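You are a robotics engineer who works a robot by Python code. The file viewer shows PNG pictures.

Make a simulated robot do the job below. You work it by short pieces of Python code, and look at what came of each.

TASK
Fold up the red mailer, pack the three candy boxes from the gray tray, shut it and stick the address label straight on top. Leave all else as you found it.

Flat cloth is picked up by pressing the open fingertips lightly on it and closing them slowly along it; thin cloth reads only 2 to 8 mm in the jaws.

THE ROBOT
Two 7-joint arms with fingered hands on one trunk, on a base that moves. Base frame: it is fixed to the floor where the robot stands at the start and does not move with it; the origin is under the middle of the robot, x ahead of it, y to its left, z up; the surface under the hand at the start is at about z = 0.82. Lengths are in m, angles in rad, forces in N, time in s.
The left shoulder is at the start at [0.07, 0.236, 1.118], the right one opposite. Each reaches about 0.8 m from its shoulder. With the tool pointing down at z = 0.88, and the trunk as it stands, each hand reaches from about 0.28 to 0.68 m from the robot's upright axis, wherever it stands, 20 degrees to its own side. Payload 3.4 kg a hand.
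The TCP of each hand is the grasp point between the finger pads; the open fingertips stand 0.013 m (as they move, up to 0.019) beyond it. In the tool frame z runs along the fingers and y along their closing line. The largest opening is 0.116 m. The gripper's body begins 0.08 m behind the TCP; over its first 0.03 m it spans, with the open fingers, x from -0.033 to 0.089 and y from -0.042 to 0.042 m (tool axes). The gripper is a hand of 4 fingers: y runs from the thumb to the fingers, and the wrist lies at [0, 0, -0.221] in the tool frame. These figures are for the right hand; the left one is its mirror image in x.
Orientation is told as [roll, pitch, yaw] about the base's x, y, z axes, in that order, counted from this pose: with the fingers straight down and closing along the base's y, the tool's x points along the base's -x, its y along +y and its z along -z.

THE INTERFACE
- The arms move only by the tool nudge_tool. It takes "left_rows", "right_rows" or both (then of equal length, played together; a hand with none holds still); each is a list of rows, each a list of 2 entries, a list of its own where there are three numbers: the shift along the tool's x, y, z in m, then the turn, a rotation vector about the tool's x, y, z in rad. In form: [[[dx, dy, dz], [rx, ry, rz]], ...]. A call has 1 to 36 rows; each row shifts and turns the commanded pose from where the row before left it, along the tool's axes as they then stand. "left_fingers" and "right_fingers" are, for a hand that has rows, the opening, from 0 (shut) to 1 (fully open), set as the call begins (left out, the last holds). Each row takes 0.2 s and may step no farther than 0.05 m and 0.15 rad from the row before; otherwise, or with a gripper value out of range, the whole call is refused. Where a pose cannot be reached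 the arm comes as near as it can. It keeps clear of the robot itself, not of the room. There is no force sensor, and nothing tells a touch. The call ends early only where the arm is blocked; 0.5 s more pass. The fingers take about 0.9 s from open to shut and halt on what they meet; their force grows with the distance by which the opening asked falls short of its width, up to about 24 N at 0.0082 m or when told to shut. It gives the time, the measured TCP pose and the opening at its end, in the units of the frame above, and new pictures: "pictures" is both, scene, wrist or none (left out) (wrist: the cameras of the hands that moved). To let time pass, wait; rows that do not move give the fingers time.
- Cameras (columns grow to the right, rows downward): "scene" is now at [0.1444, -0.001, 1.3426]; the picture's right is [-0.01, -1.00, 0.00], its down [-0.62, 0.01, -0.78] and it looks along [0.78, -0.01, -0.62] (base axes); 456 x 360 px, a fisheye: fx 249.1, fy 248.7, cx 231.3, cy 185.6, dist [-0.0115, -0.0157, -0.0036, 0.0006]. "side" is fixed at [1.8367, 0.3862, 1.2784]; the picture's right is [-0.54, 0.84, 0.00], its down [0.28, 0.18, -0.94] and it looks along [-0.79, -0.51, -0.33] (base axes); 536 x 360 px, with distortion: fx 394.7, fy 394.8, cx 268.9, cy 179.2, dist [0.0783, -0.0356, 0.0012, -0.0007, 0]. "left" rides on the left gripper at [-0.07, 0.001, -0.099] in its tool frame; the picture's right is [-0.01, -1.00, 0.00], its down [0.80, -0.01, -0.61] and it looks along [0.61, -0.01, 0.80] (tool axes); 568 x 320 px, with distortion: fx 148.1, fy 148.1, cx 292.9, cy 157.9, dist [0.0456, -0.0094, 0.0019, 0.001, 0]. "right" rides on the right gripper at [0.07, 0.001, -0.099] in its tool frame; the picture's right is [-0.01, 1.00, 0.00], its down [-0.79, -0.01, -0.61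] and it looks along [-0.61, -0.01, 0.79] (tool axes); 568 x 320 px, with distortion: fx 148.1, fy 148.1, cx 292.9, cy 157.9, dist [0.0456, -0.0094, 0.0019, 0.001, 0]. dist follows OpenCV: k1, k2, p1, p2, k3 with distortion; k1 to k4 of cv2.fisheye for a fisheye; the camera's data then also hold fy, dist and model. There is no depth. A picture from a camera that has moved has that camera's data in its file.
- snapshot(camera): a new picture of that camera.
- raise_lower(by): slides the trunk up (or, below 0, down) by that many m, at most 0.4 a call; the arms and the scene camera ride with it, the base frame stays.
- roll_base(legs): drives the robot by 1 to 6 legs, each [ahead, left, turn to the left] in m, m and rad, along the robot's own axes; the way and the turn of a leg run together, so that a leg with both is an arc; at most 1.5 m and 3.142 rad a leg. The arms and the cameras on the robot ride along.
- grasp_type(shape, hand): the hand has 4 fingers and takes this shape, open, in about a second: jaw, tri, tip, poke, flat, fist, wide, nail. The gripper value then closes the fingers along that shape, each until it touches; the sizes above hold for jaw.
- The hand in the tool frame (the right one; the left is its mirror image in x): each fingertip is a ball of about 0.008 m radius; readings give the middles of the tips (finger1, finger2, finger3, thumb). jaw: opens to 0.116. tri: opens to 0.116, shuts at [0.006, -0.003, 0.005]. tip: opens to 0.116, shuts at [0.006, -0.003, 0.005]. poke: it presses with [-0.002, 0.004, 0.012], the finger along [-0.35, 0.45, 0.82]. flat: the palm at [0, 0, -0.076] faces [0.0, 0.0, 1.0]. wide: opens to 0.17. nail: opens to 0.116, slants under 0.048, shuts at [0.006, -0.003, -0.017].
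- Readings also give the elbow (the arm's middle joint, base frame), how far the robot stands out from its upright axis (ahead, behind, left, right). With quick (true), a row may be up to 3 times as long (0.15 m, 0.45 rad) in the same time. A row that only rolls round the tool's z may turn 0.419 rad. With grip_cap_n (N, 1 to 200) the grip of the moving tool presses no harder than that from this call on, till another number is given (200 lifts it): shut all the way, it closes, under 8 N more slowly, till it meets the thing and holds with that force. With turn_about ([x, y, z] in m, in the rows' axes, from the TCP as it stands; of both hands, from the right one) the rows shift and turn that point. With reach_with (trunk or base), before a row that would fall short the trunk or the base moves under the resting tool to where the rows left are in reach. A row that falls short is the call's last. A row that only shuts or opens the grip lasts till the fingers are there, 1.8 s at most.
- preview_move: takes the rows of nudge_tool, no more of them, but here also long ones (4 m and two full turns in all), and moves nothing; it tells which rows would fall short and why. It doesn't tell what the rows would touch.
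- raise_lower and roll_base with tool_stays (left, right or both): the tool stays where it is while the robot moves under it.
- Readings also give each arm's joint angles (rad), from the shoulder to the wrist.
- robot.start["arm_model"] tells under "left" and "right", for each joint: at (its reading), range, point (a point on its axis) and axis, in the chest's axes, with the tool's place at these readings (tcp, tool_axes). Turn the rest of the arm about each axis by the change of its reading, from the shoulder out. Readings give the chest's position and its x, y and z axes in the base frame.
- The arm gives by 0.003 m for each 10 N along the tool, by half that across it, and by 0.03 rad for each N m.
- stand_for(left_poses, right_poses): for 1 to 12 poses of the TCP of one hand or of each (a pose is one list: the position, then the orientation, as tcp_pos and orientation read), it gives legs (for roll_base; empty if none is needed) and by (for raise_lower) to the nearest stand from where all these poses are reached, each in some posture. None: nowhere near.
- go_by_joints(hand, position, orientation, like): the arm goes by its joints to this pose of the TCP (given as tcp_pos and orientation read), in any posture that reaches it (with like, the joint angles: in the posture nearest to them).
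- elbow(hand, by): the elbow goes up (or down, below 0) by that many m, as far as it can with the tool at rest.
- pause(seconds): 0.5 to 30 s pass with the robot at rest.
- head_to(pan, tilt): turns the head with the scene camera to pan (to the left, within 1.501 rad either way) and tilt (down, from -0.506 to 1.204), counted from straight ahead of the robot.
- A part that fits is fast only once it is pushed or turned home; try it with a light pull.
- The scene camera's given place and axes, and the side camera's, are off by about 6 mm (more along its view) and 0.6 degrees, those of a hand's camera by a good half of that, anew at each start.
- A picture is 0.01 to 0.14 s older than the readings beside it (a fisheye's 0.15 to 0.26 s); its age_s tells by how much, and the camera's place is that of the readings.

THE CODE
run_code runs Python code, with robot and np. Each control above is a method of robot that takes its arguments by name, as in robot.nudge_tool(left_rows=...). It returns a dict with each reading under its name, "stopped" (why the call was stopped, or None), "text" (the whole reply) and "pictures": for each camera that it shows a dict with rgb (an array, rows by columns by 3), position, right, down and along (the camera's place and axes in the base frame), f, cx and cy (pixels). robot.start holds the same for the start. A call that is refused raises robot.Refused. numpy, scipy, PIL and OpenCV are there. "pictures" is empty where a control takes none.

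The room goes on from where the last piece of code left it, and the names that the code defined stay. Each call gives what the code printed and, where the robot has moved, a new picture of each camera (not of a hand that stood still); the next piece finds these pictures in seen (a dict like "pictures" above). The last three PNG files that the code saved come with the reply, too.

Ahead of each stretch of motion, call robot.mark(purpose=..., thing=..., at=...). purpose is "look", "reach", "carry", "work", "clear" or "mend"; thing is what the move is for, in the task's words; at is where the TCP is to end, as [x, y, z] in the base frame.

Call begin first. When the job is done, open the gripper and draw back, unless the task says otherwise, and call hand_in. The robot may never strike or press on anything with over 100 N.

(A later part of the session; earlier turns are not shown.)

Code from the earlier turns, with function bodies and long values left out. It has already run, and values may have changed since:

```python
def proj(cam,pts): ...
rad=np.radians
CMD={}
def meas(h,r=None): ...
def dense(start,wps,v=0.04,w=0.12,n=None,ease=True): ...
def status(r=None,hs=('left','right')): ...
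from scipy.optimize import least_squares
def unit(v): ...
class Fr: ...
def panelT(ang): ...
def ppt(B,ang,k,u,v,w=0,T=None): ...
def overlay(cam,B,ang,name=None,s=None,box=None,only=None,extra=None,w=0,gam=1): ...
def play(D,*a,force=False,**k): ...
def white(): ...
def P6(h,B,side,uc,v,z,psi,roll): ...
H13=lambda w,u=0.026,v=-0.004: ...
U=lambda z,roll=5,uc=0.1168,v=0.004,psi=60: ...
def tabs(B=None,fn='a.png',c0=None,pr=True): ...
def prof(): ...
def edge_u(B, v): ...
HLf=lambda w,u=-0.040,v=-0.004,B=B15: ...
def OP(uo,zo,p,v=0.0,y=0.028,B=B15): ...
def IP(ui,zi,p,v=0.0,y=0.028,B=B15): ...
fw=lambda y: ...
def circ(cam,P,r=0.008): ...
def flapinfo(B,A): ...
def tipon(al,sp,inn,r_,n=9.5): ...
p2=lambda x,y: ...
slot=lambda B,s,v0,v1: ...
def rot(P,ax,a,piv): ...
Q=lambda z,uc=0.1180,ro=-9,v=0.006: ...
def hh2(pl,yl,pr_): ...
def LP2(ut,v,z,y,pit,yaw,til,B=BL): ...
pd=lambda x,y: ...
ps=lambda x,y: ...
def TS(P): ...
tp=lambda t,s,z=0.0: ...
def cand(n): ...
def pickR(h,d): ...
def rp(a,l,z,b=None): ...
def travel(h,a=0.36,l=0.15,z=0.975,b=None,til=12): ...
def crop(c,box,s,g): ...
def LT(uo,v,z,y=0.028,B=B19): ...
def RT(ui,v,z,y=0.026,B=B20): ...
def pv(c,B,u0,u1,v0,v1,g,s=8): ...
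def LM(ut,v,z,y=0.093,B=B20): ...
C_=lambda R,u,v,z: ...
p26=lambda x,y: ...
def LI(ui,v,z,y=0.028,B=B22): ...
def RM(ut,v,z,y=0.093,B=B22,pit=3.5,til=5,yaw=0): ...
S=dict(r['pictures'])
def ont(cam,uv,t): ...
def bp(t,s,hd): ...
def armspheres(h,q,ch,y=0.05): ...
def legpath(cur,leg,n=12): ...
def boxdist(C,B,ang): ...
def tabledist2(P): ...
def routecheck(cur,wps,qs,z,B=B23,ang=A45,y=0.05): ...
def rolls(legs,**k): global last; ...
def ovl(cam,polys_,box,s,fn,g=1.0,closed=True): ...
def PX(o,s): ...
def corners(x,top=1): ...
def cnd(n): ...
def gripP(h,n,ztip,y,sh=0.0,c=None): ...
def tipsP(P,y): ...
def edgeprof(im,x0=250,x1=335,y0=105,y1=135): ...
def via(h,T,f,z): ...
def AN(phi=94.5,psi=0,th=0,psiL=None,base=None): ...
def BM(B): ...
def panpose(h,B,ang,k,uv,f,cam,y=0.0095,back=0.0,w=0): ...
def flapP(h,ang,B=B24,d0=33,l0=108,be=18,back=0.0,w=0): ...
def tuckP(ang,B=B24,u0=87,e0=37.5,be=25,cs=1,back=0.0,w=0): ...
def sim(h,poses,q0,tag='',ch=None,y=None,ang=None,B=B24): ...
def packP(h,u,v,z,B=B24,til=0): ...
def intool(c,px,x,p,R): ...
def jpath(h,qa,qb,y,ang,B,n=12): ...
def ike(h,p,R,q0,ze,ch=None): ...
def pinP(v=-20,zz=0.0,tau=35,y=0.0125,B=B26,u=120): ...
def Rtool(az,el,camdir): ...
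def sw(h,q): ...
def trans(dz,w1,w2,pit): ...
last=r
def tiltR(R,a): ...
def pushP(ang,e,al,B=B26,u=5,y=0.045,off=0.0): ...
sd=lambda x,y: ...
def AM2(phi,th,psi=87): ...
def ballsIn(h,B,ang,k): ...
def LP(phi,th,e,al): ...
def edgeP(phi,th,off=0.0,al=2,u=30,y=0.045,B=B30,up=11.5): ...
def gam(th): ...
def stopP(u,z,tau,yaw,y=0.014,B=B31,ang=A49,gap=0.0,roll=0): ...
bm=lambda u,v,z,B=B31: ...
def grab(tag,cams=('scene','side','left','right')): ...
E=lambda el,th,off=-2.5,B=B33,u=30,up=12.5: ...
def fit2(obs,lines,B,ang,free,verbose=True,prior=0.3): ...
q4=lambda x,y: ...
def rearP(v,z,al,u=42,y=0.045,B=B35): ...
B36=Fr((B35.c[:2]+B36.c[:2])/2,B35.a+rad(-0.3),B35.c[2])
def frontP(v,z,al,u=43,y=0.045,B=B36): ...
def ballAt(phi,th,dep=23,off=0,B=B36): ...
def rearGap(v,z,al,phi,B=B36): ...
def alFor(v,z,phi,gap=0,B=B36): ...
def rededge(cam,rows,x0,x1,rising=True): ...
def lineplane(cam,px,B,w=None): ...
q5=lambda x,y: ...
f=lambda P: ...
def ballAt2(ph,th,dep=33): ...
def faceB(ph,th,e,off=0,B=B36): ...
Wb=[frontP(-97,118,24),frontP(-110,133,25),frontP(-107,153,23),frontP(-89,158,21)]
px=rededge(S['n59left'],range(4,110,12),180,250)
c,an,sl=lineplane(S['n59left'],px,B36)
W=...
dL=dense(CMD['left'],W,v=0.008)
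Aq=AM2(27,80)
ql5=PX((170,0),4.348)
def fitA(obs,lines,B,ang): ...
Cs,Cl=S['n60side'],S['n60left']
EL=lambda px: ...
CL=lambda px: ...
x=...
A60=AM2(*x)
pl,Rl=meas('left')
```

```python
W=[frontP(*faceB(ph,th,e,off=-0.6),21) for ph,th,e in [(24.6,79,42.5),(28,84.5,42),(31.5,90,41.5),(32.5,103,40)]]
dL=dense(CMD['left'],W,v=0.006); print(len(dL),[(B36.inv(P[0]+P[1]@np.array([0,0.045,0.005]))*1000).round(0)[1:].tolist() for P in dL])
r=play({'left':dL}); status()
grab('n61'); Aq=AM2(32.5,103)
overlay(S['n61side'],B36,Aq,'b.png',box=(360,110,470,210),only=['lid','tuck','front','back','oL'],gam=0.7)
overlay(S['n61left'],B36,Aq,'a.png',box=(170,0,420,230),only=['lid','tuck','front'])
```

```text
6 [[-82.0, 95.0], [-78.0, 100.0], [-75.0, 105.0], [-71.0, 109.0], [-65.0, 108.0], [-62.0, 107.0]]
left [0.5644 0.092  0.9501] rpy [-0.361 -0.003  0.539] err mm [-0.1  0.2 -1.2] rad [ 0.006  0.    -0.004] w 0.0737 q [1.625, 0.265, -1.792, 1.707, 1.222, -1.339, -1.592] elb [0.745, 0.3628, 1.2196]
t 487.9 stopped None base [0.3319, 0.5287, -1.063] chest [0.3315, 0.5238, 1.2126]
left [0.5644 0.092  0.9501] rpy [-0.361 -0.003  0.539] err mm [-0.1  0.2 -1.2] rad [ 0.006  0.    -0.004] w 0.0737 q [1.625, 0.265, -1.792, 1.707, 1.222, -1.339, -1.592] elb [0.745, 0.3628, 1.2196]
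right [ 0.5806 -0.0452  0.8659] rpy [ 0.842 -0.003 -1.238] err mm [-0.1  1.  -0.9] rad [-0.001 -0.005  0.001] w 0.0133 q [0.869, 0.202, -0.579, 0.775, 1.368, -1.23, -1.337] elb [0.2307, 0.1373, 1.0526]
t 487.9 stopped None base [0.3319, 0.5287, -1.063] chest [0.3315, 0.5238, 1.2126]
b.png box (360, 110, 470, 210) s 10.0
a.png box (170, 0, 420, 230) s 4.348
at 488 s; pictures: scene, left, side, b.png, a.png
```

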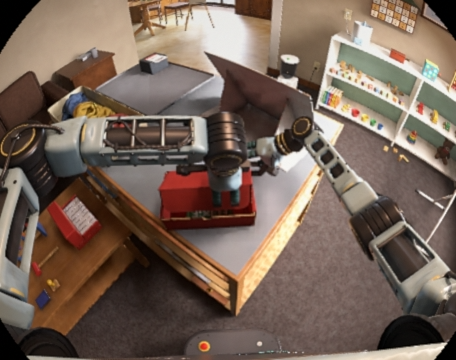

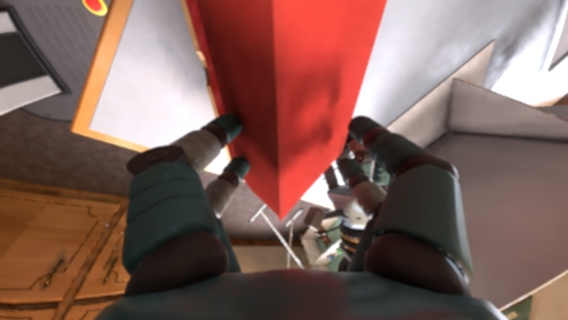

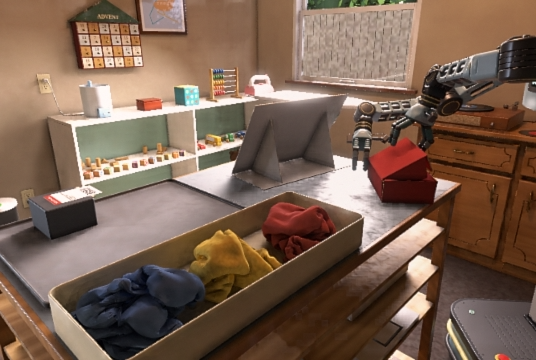

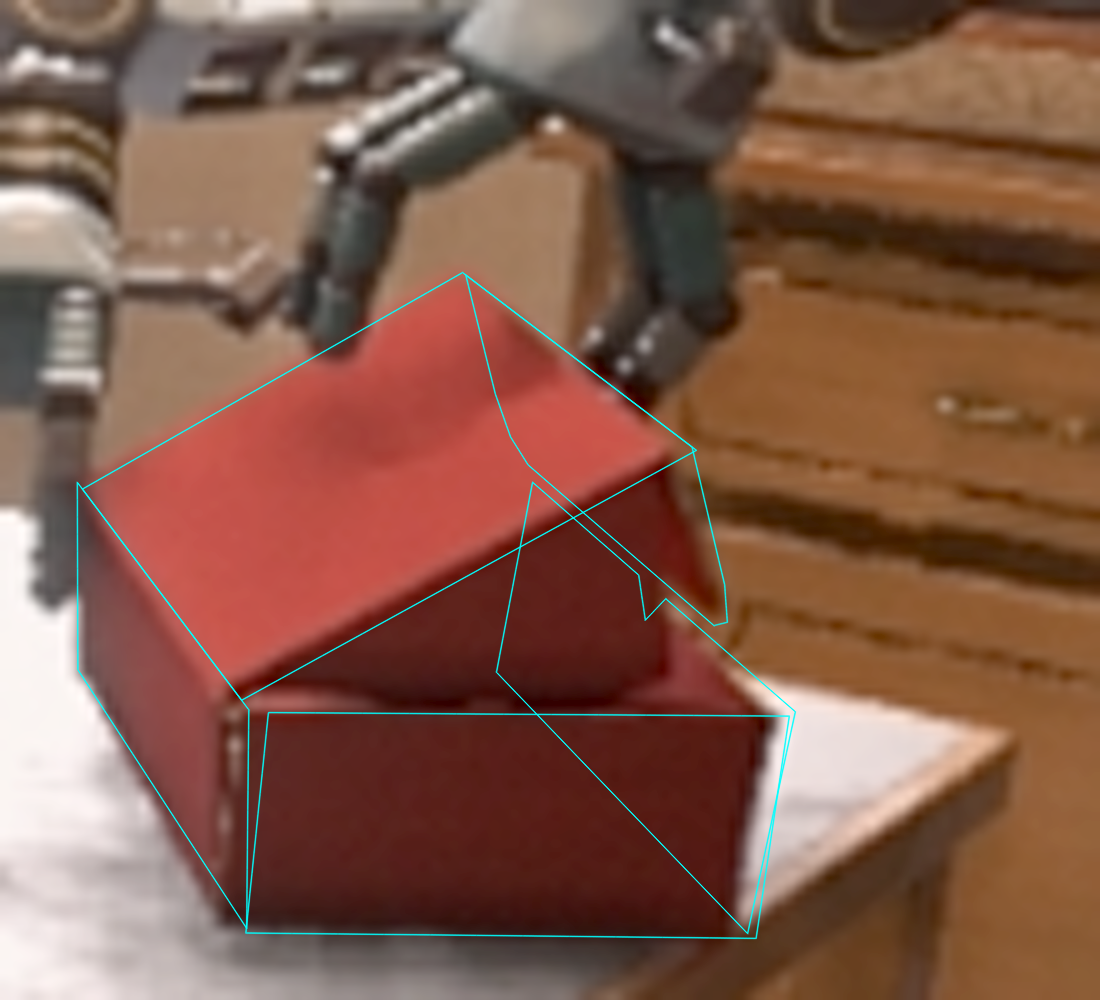

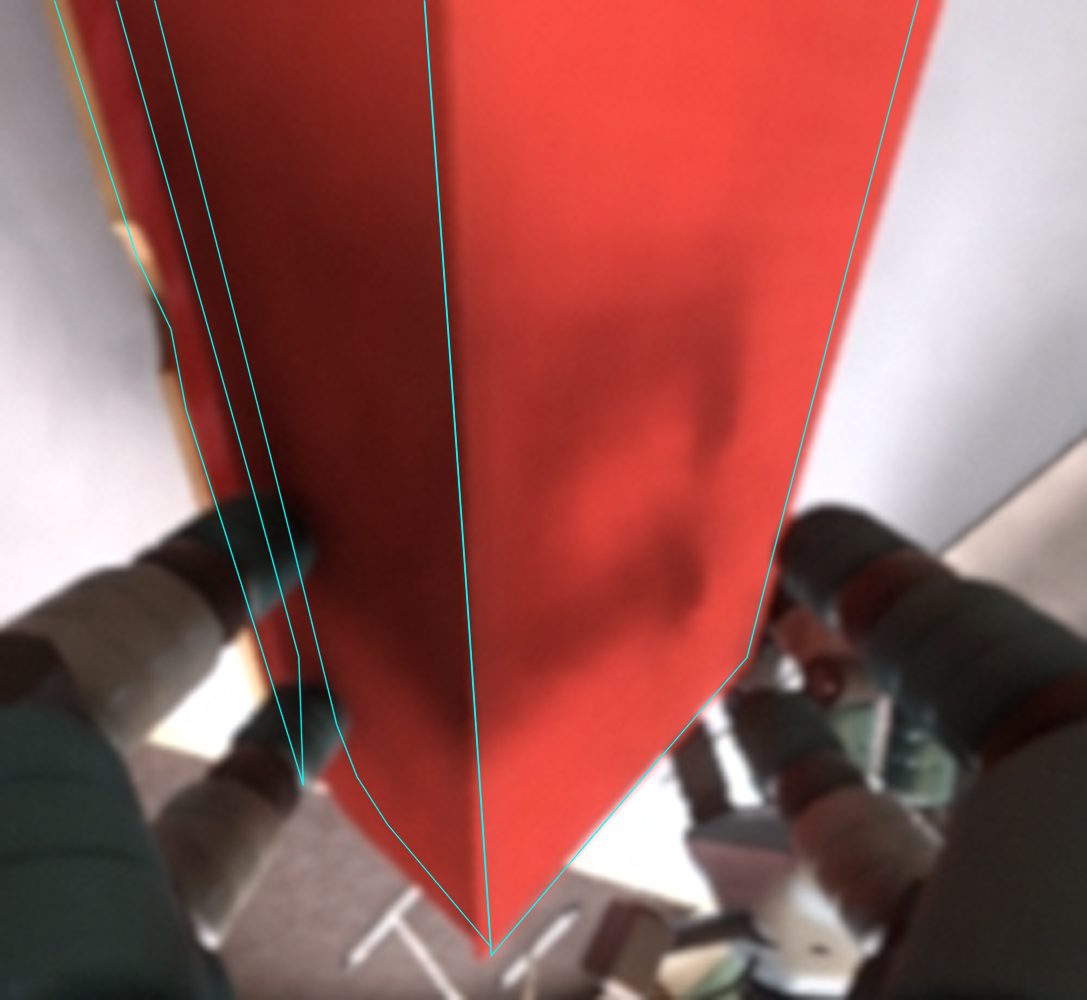

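```python
Cs,Cl,Cr=S['n61side'],S['n61left'],S['n61right']
overlay(Cr,B36,Aq,'c.png',box=(130,0,440,240),only=['lid','back','oR','sR'])
obs=[(Cs,'oL',(-119.1,72.5,-1.5),q5(222,918)),(Cs,'oL',(-119.1,-72.5,-1.5),q5(733,925)),(Cs,'front',(-115.6,-140,-1.5),q5(772,712)),(Cs,'lid',(-107.4,279.8,-1.5),q5(670,448)),(Cs,'lid',(107.4,279.8,-1.5),q5(462,272)),
(Cs,'back',(115.6,71.4,-1.5),q5(78,662)),(Cs,'back',(115.6,139.6,-1.5),q5(80,478)),
(Cl,'front',(-12,-140,0),ql5(122,228)),(Cl,'front',(12,-140,0),ql5(168,378))]
lines=[(Cl,'tuck',(-84,343,-1.5),(84,343,-1.5),ql5(108,0)),(Cl,'tuck',(-84,343,-1.5),(84,343,-1.5),ql5(238,480)),(Cl,'lid',(-107,281,-1.5),(107,281,-1.5),ql5(443,0)),(Cl,'lid',(-107,281,-1.5),(107,281,-1.5),ql5(478,850)),
(Cl,'front',(-115,-140,0),(115,-140,0),ql5(58,0)),(Cl,'front',(-115,-140,0),(115,-140,0),ql5(255,670)),(Cl,'back',(-115,139.6,-1.5),(115,139.6,-1.5),ql5(943,0)),(Cl,'back',(-115,139.6,-1.5),(115,139.6,-1.5),ql5(797,505))]
B38,A61=fit2(obs,lines,B36,Aq,['lid','tuck','front','back'])
print(ballsIn('left',B38,A61,'tuck')-np.array([0,279.8,0])); print('edge',(B38.inv(ppt(B38,A61,'tuck',43,343,-1.5))*1000).round(1),'wall',(B38.inv(ppt(B38,A61,'front',43,-140,1.5))*1000).round(1))
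pl,Rl=meas('left'); print((B38.inv(np.array([pl+Rl@np.array(t) for t in last['left_fingertips']]))*1000).round(1).tolist())
overlay(Cl,B38,A61,'a.png',box=(170,0,420,230),only=['lid','tuck','front'],gam=0.6)
overlay(Cr,B38,A61,'b.png',box=(130,0,440,240),only=['lid','back','oR','sR'])
```

```text
c.png box (130, 0, 440, 240) s 4.167
c [0.6159 0.094  0.8235] a -150.67 {'lid': 64.3, 'tuck': 95.3, 'front': 83.6, 'back': 84.7} phi 31.0 res [[-0.2, 1.1], [0.3, 1.6], [2.0, 0.1], [0.5, 0.7], [0.2, 0.3], [-0.6, 0.3], [-1.1, -0.1], [0.3, -0.9], [0.6, 1.3]] [ 0.5 -0.7  0.4 -0.6 -0.2 -0.3 -0.1 -0.9] shift [-2.1  2.7  0. ] -1.8
[[ 27.5  38.8  -5.4]
 [ 65.8  36.7  -5.1]
 [ 64.7 -27.8  56.6]
 [ 26.6 -26.6  56.8]]
edge [ 43.  -71.3  82.3] wall [ 43.  -77.5  66.8]
[[27.5, -64.2, 106.0], [65.8, -63.0, 107.8], [64.7, 20.5, 139.1], [26.6, 20.2, 137.9]]
a.png box (170, 0, 420, 230) s 4.348
b.png box (130, 0, 440, 240) s 4.167
at 488 s; pictures: c.png, a.png, b.png
```

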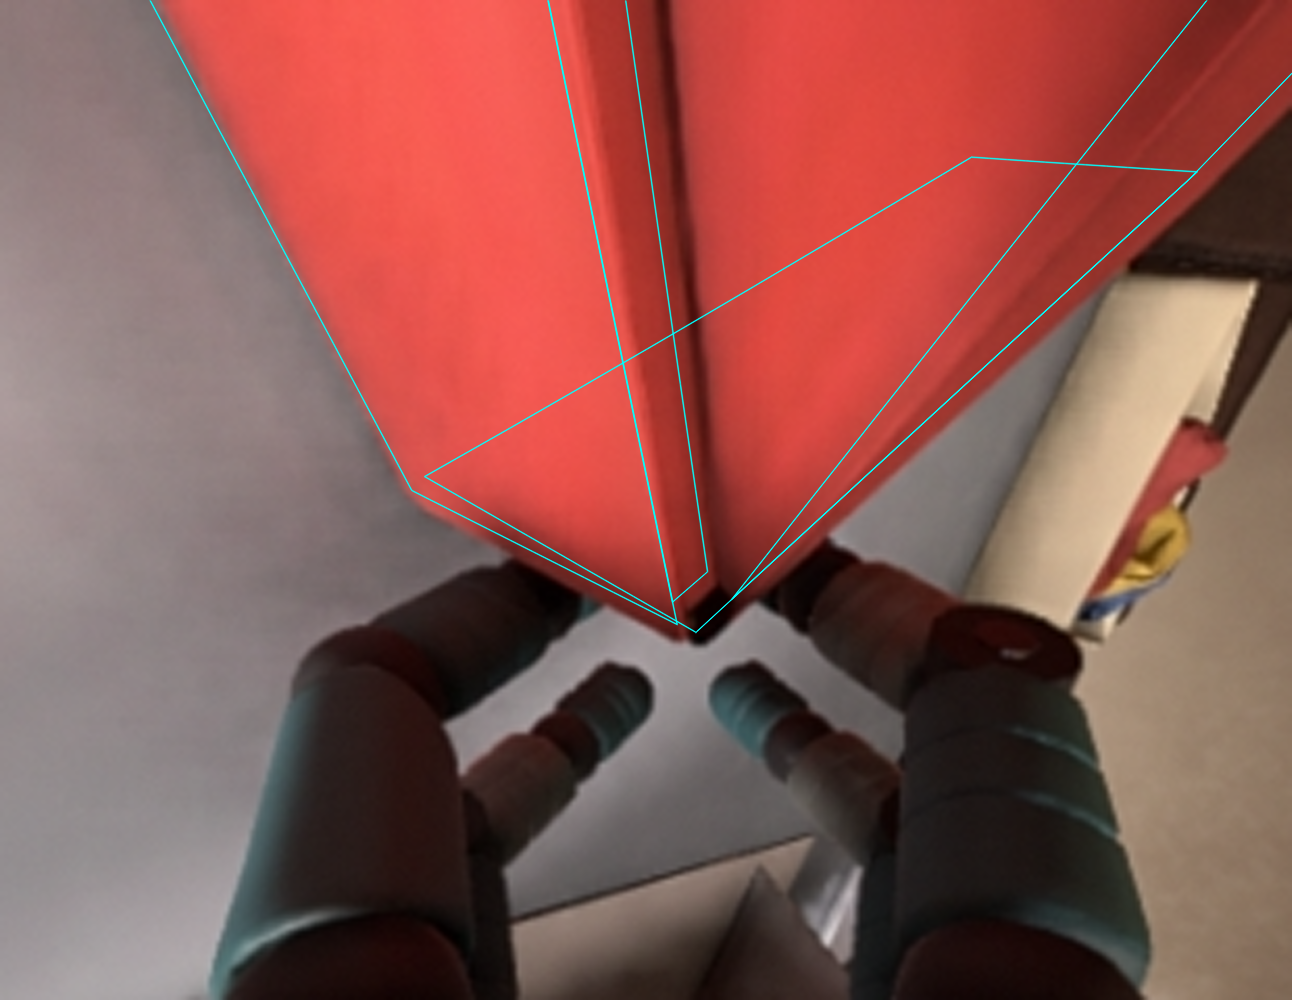

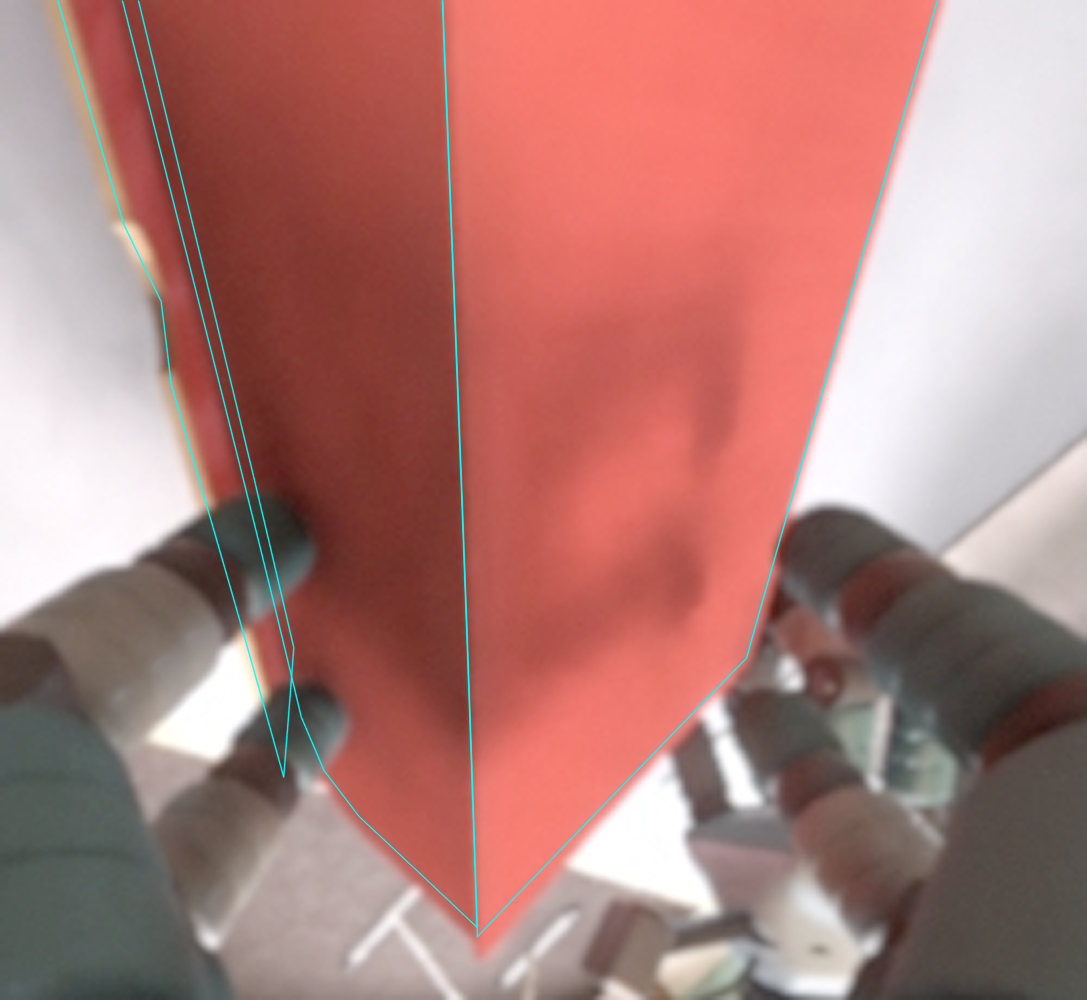

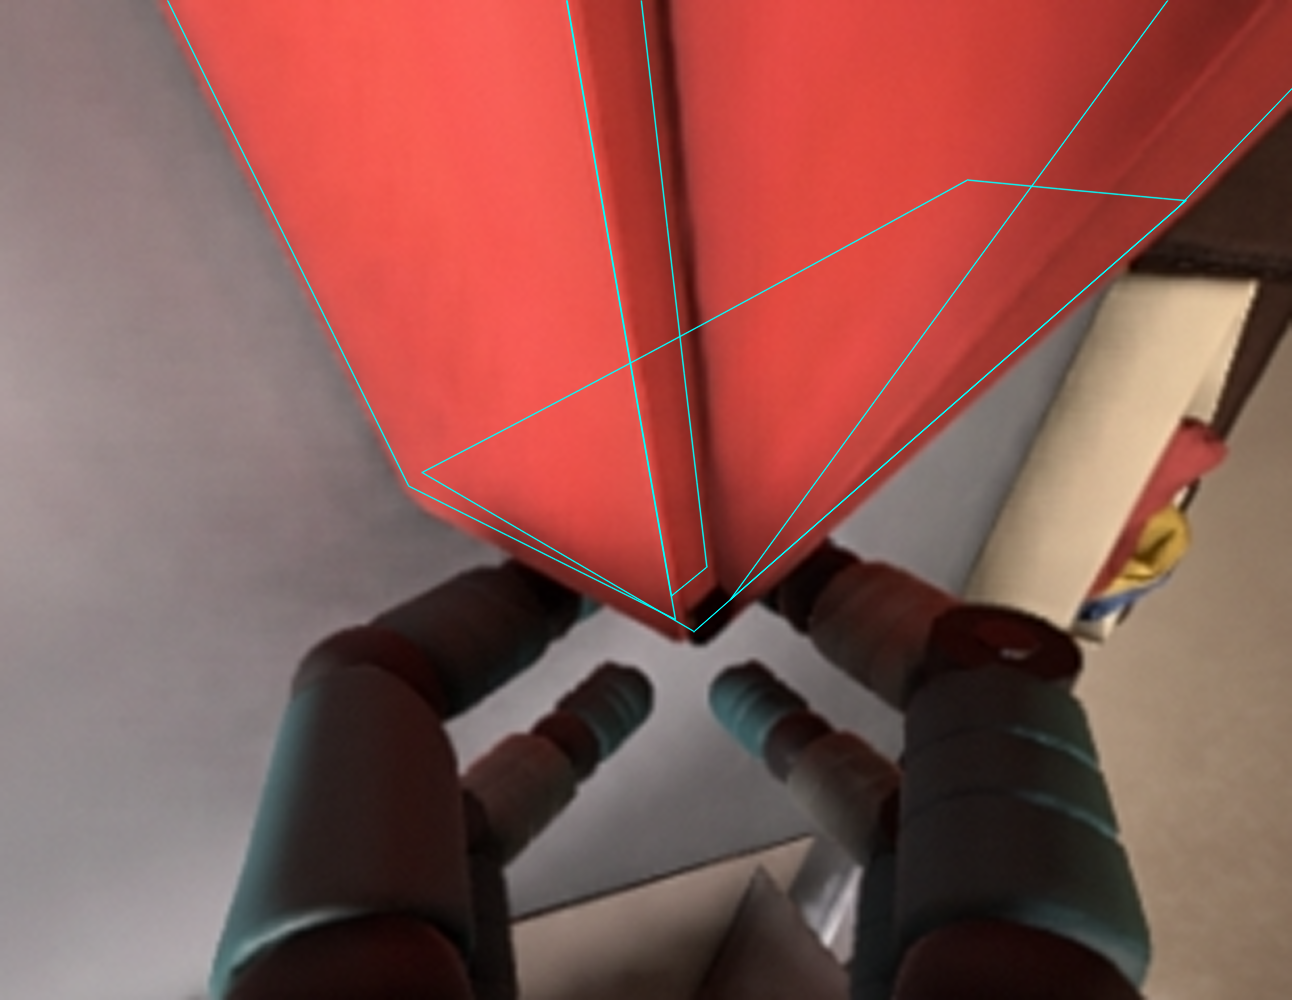

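```python
cb=B38.inv(CMD['left'][0]+CMD['left'][1]@np.array([0,0.045,0.005]))*1000; print(cb.round(1))
def polar(D,el): return 77.5-D*np.cos(rad(el)),66.4+D*np.sin(rad(el))
print(np.hypot(cb[1]-77.5,cb[2]-66.4))
Bm=Fr(B38.c[:2],B38.a+rad(0.9),B38.c[2])
W=[frontP(*polar(D,el),al,u=47,B=Bm) for D,el,al in [(143.5,14.5,21),(142.8,10,20),(143,3.8,17)]]
dL=dense(CMD['left'],W,v=0.007); print(len(dL),[(B38.inv(P[0]+P[1]@np.array([0,0.045,0.005]))*1000).round(0)[1:].tolist() for P in dL])
robot.mark(purpose='work',thing='red mailer (tuck the flap inside the front wall)',at=list(map(float,dL[-1][0])))
r=play({'left':dL}); status()
grab('n62'); Aq=AM2(19,101)
overlay(S['n62side'],B38,Aq,'b.png',box=(360,110,470,210),only=['lid','tuck','front','back','oL'],gam=0.7)
overlay(S['n62left'],B38,Aq,'a.png',box=(150,0,420,250),only=['lid','front'],gam=0.6)
overlay(S['n62scene'],B38,Aq,'c.png',box=(150,160,270,240),only=[],gam=0.7)
```

```text
[ 47.1 -63.5 107.1]
146.71678962132611
7 [[-62.0, 105.0], [-61.0, 100.0], [-62.0, 94.0], [-63.0, 89.0], [-64.0, 84.0], [-64.0, 78.0], [-64.0, 76.0]]
left [0.5632 0.0907 0.9167] rpy [-0.292 -0.001  0.529] err mm [-0.2 -0.  -0.6] rad [0.005 0.002 0.001] w 0.0746 q [1.557, 0.244, -1.808, 1.62, 1.239, -1.293, -1.66] elb [0.7338, 0.361, 1.1994]
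t 489.9 stopped None base [0.3319, 0.5287, -1.063] chest [0.3313, 0.5236, 1.2126]
left [0.5632 0.0907 0.9167] rpy [-0.292 -0.001  0.529] err mm [-0.2 -0.  -0.6] rad [0.005 0.002 0.001] w 0.0746 q [1.557, 0.244, -1.808, 1.62, 1.239, -1.293, -1.66] elb [0.7338, 0.361, 1.1994]
right [ 0.5801 -0.047   0.8672] rpy [ 0.841 -0.004 -1.236] err mm [-0.6 -0.8  0.4] rad [-0.003 -0.004  0.003] w 0.0115 q [0.871, 0.204, -0.579, 0.775, 1.368, -1.232, -1.337] elb [0.2307, 0.1373, 1.0526]
t 489.9 stopped None base [0.3319, 0.5287, -1.063] chest [0.3313, 0.5236, 1.2126]
b.png box (360, 110, 470, 210) s 10.0
a.png box (150, 0, 420, 250) s 4.0
c.png box (150, 160, 270, 240) s 12.5
at 490 s; pictures: scene, left, side, b.png, a.png, c.png
```

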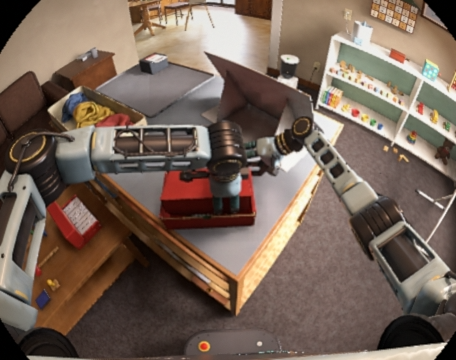

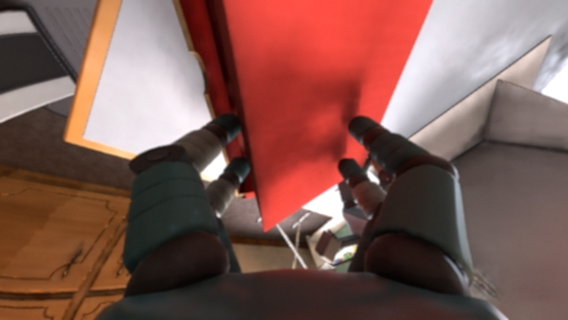

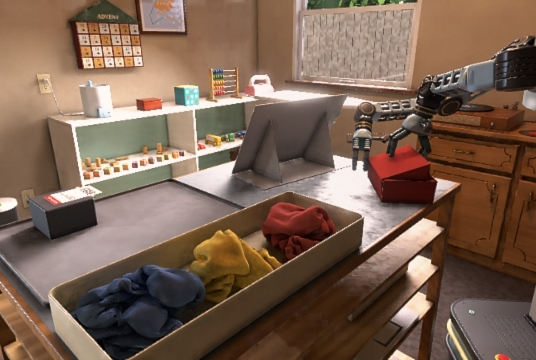

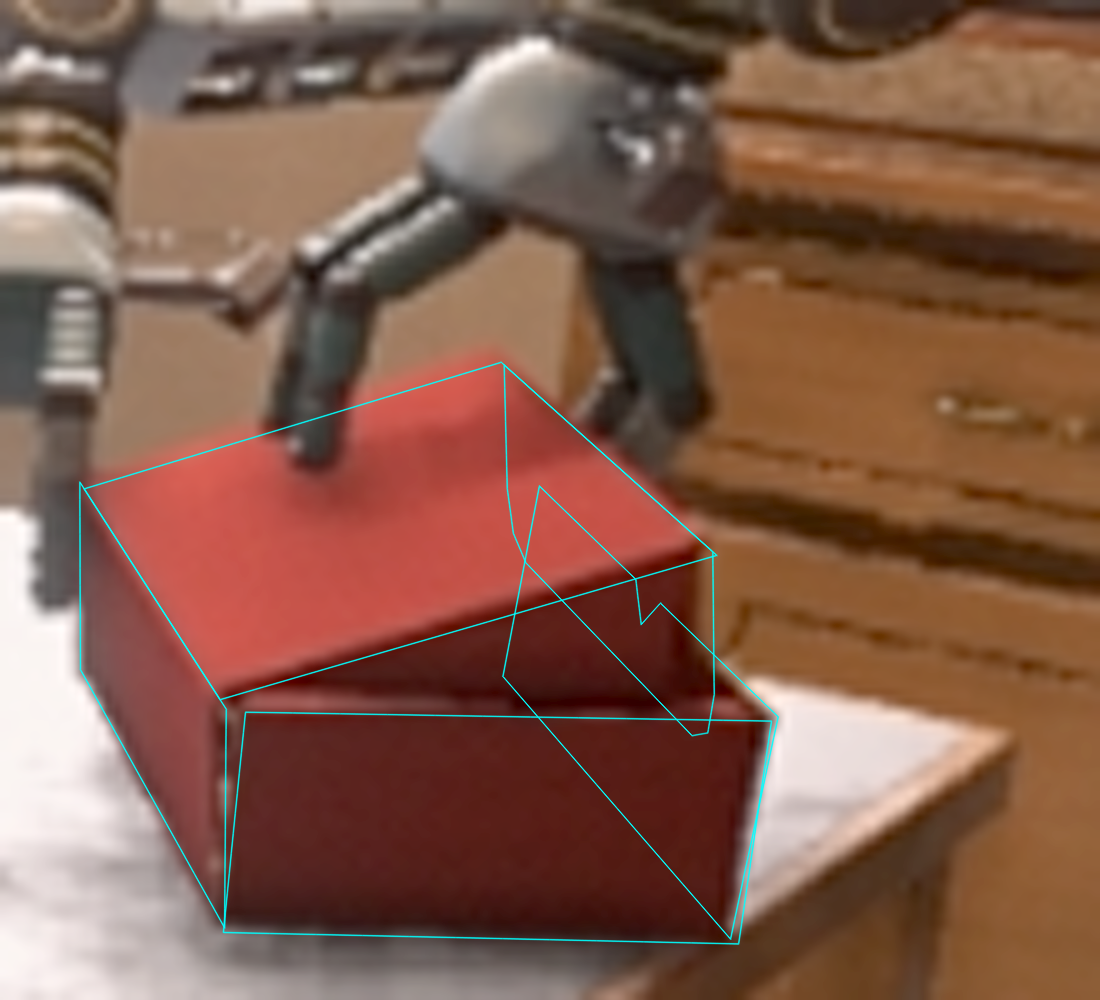

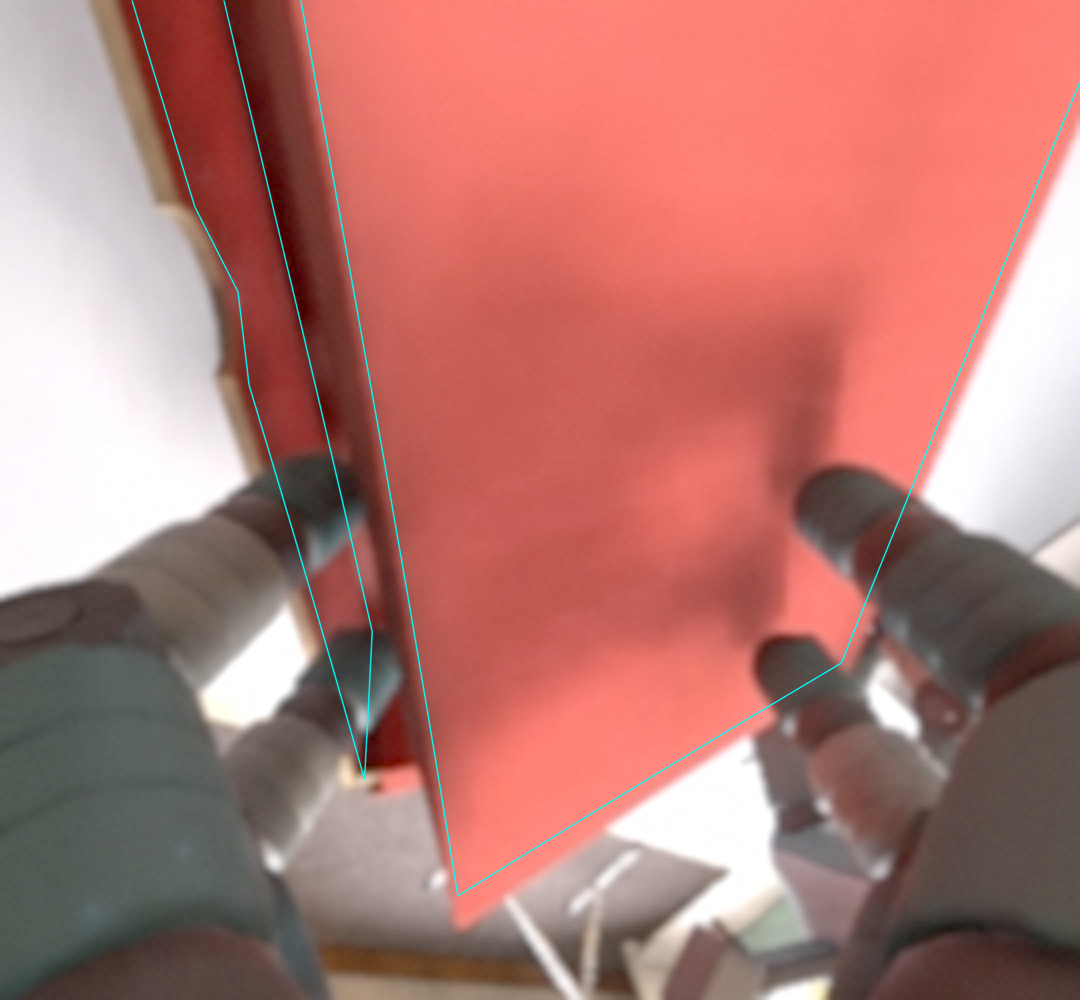

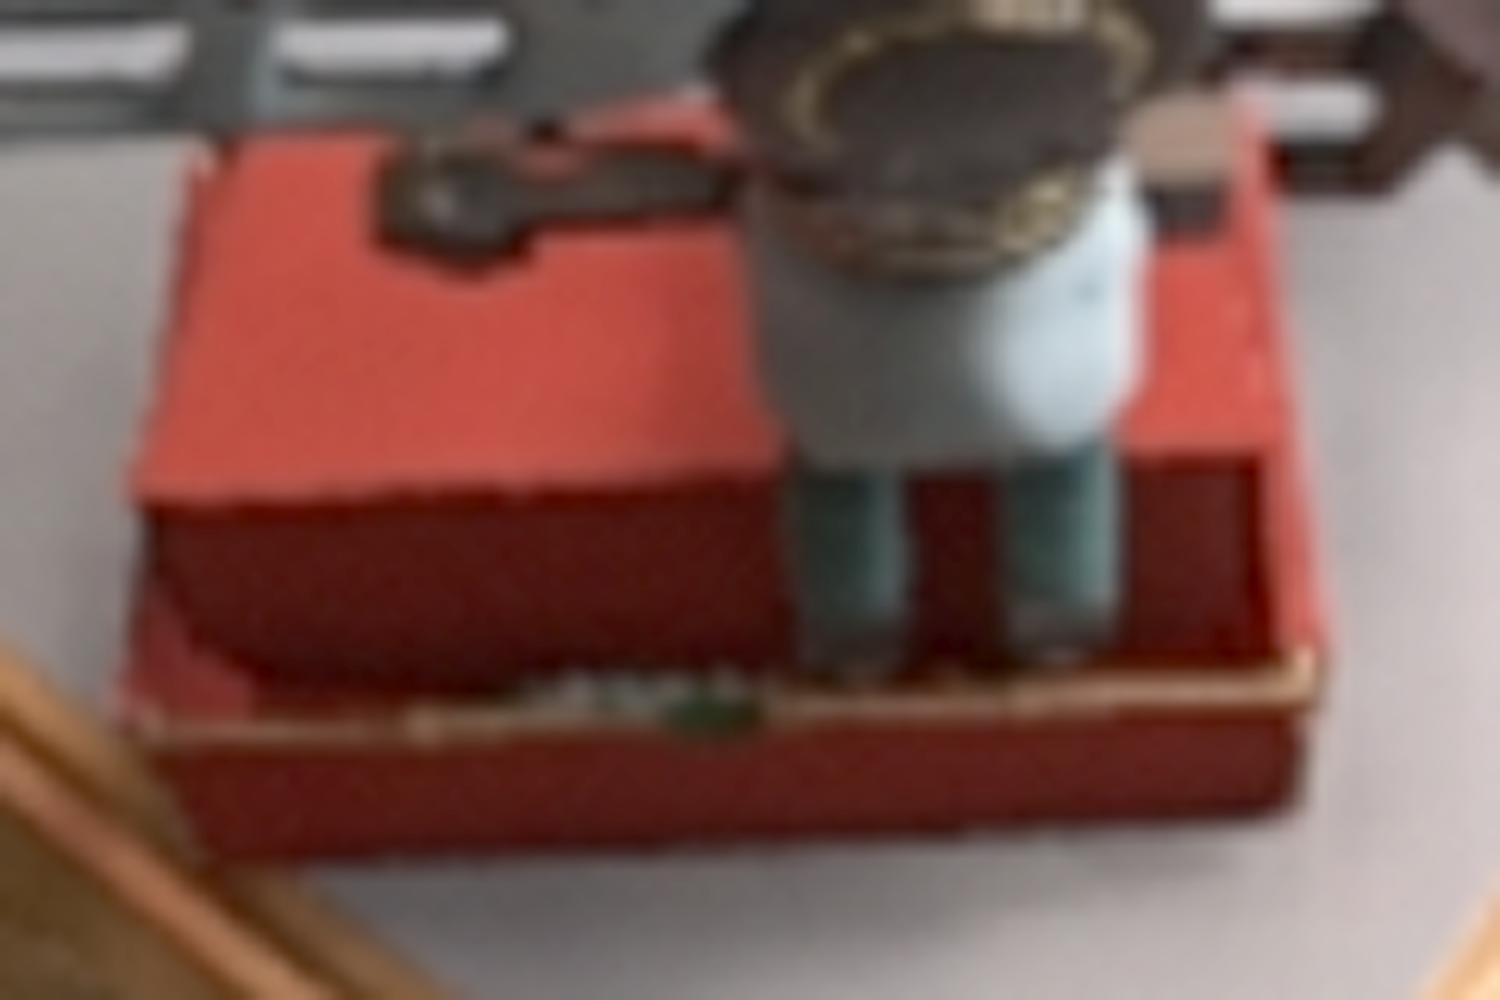

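```python
Bm=Fr(B38.c[:2],B38.a+rad(0.4),B38.c[2])
fp=lambda v,z,al: frontP(v,z,al,u=47,B=Bm)
W=[fp(-69,80,13),fp(-80,82.5,11),fp(-95,80,10.5),fp(-101,70,10.5),fp(-101,62,10.5)]
dL=dense(CMD['left'],W,v=0.007,w=0.06)
for P in dL: print((B38.inv(P[0]+P[1]@np.array([0,0.045,0.005]))*1000).round(0)[1:],(B38.inv(P[0]+P[1]@np.array([0,-0.045,0.005]))*1000).round(0)[1:],end='; ')
robot.mark(purpose='work',thing='red mailer (press the lid shut)',at=list(map(float,dL[-1][0])))
r=play({'left':dL}); status()
grab('n63'); Aq=AM2(1,90)
overlay(S['n63side'],B38,Aq,'b.png',box=(360,120,470,215),only=['lid','front','back','oL'],gam=0.7)
overlay(S['n63left'],B38,Aq,'a.png',box=(150,0,520,250),only=['lid','front'],gam=0.7)
overlay(S['n63right'],B38,Aq,'c.png',box=(130,0,440,240),only=['lid','back','oR','sR'])
```

```text
[-66.  78.] [ 21. 101.]; [-70.  80.] [ 18. 100.]; [-77.  82.] [ 11. 100.]; [-85.  82.] [ 4. 99.]; [-92.  81.] [-3. 98.]; [-97.  78.] [-8. 95.]; [-100.   72.] [-12.  88.]; [-101.   65.] [-12.  82.]; [-101.   62.] [-12.  78.]; left [0.5458 0.1203 0.8989] rpy [-0.188 -0.003  0.516] err mm [-0.7 -0.4  0.3] rad [-0.003 -0.005 -0.003] w 0.0731 q [1.511, 0.255, -1.798, 1.653, 1.295, -1.312, -1.67] elb [0.7386, 0.3654, 1.1901]
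t 492.4 stopped None base [0.3319, 0.5287, -1.063] chest [0.3312, 0.5239, 1.2126]
left [0.5458 0.1203 0.8989] rpy [-0.188 -0.003  0.516] err mm [-0.7 -0.4  0.3] rad [-0.003 -0.005 -0.003] w 0.0731 q [1.511, 0.255, -1.798, 1.653, 1.295, -1.312, -1.67] elb [0.7386, 0.3654, 1.1901]
right [ 0.5807 -0.0453  0.866 ] rpy [ 0.841 -0.002 -1.24 ] err mm [-0.   0.9 -0.8] rad [-0.001 -0.004 -0.001] w 0.0107 q [0.867, 0.204, -0.579, 0.78, 1.367, -1.23, -1.332] elb [0.2296, 0.1373, 1.0507]
t 492.4 stopped None base [0.3319, 0.5287, -1.063] chest [0.3312, 0.5239, 1.2126]
b.png box (360, 120, 470, 215) s 10.526
a.png box (150, 0, 520, 250) s 4.0
c.png box (130, 0, 440, 240) s 4.167
at 492 s; pictures: scene, left, side, b.png, a.png, c.png
```

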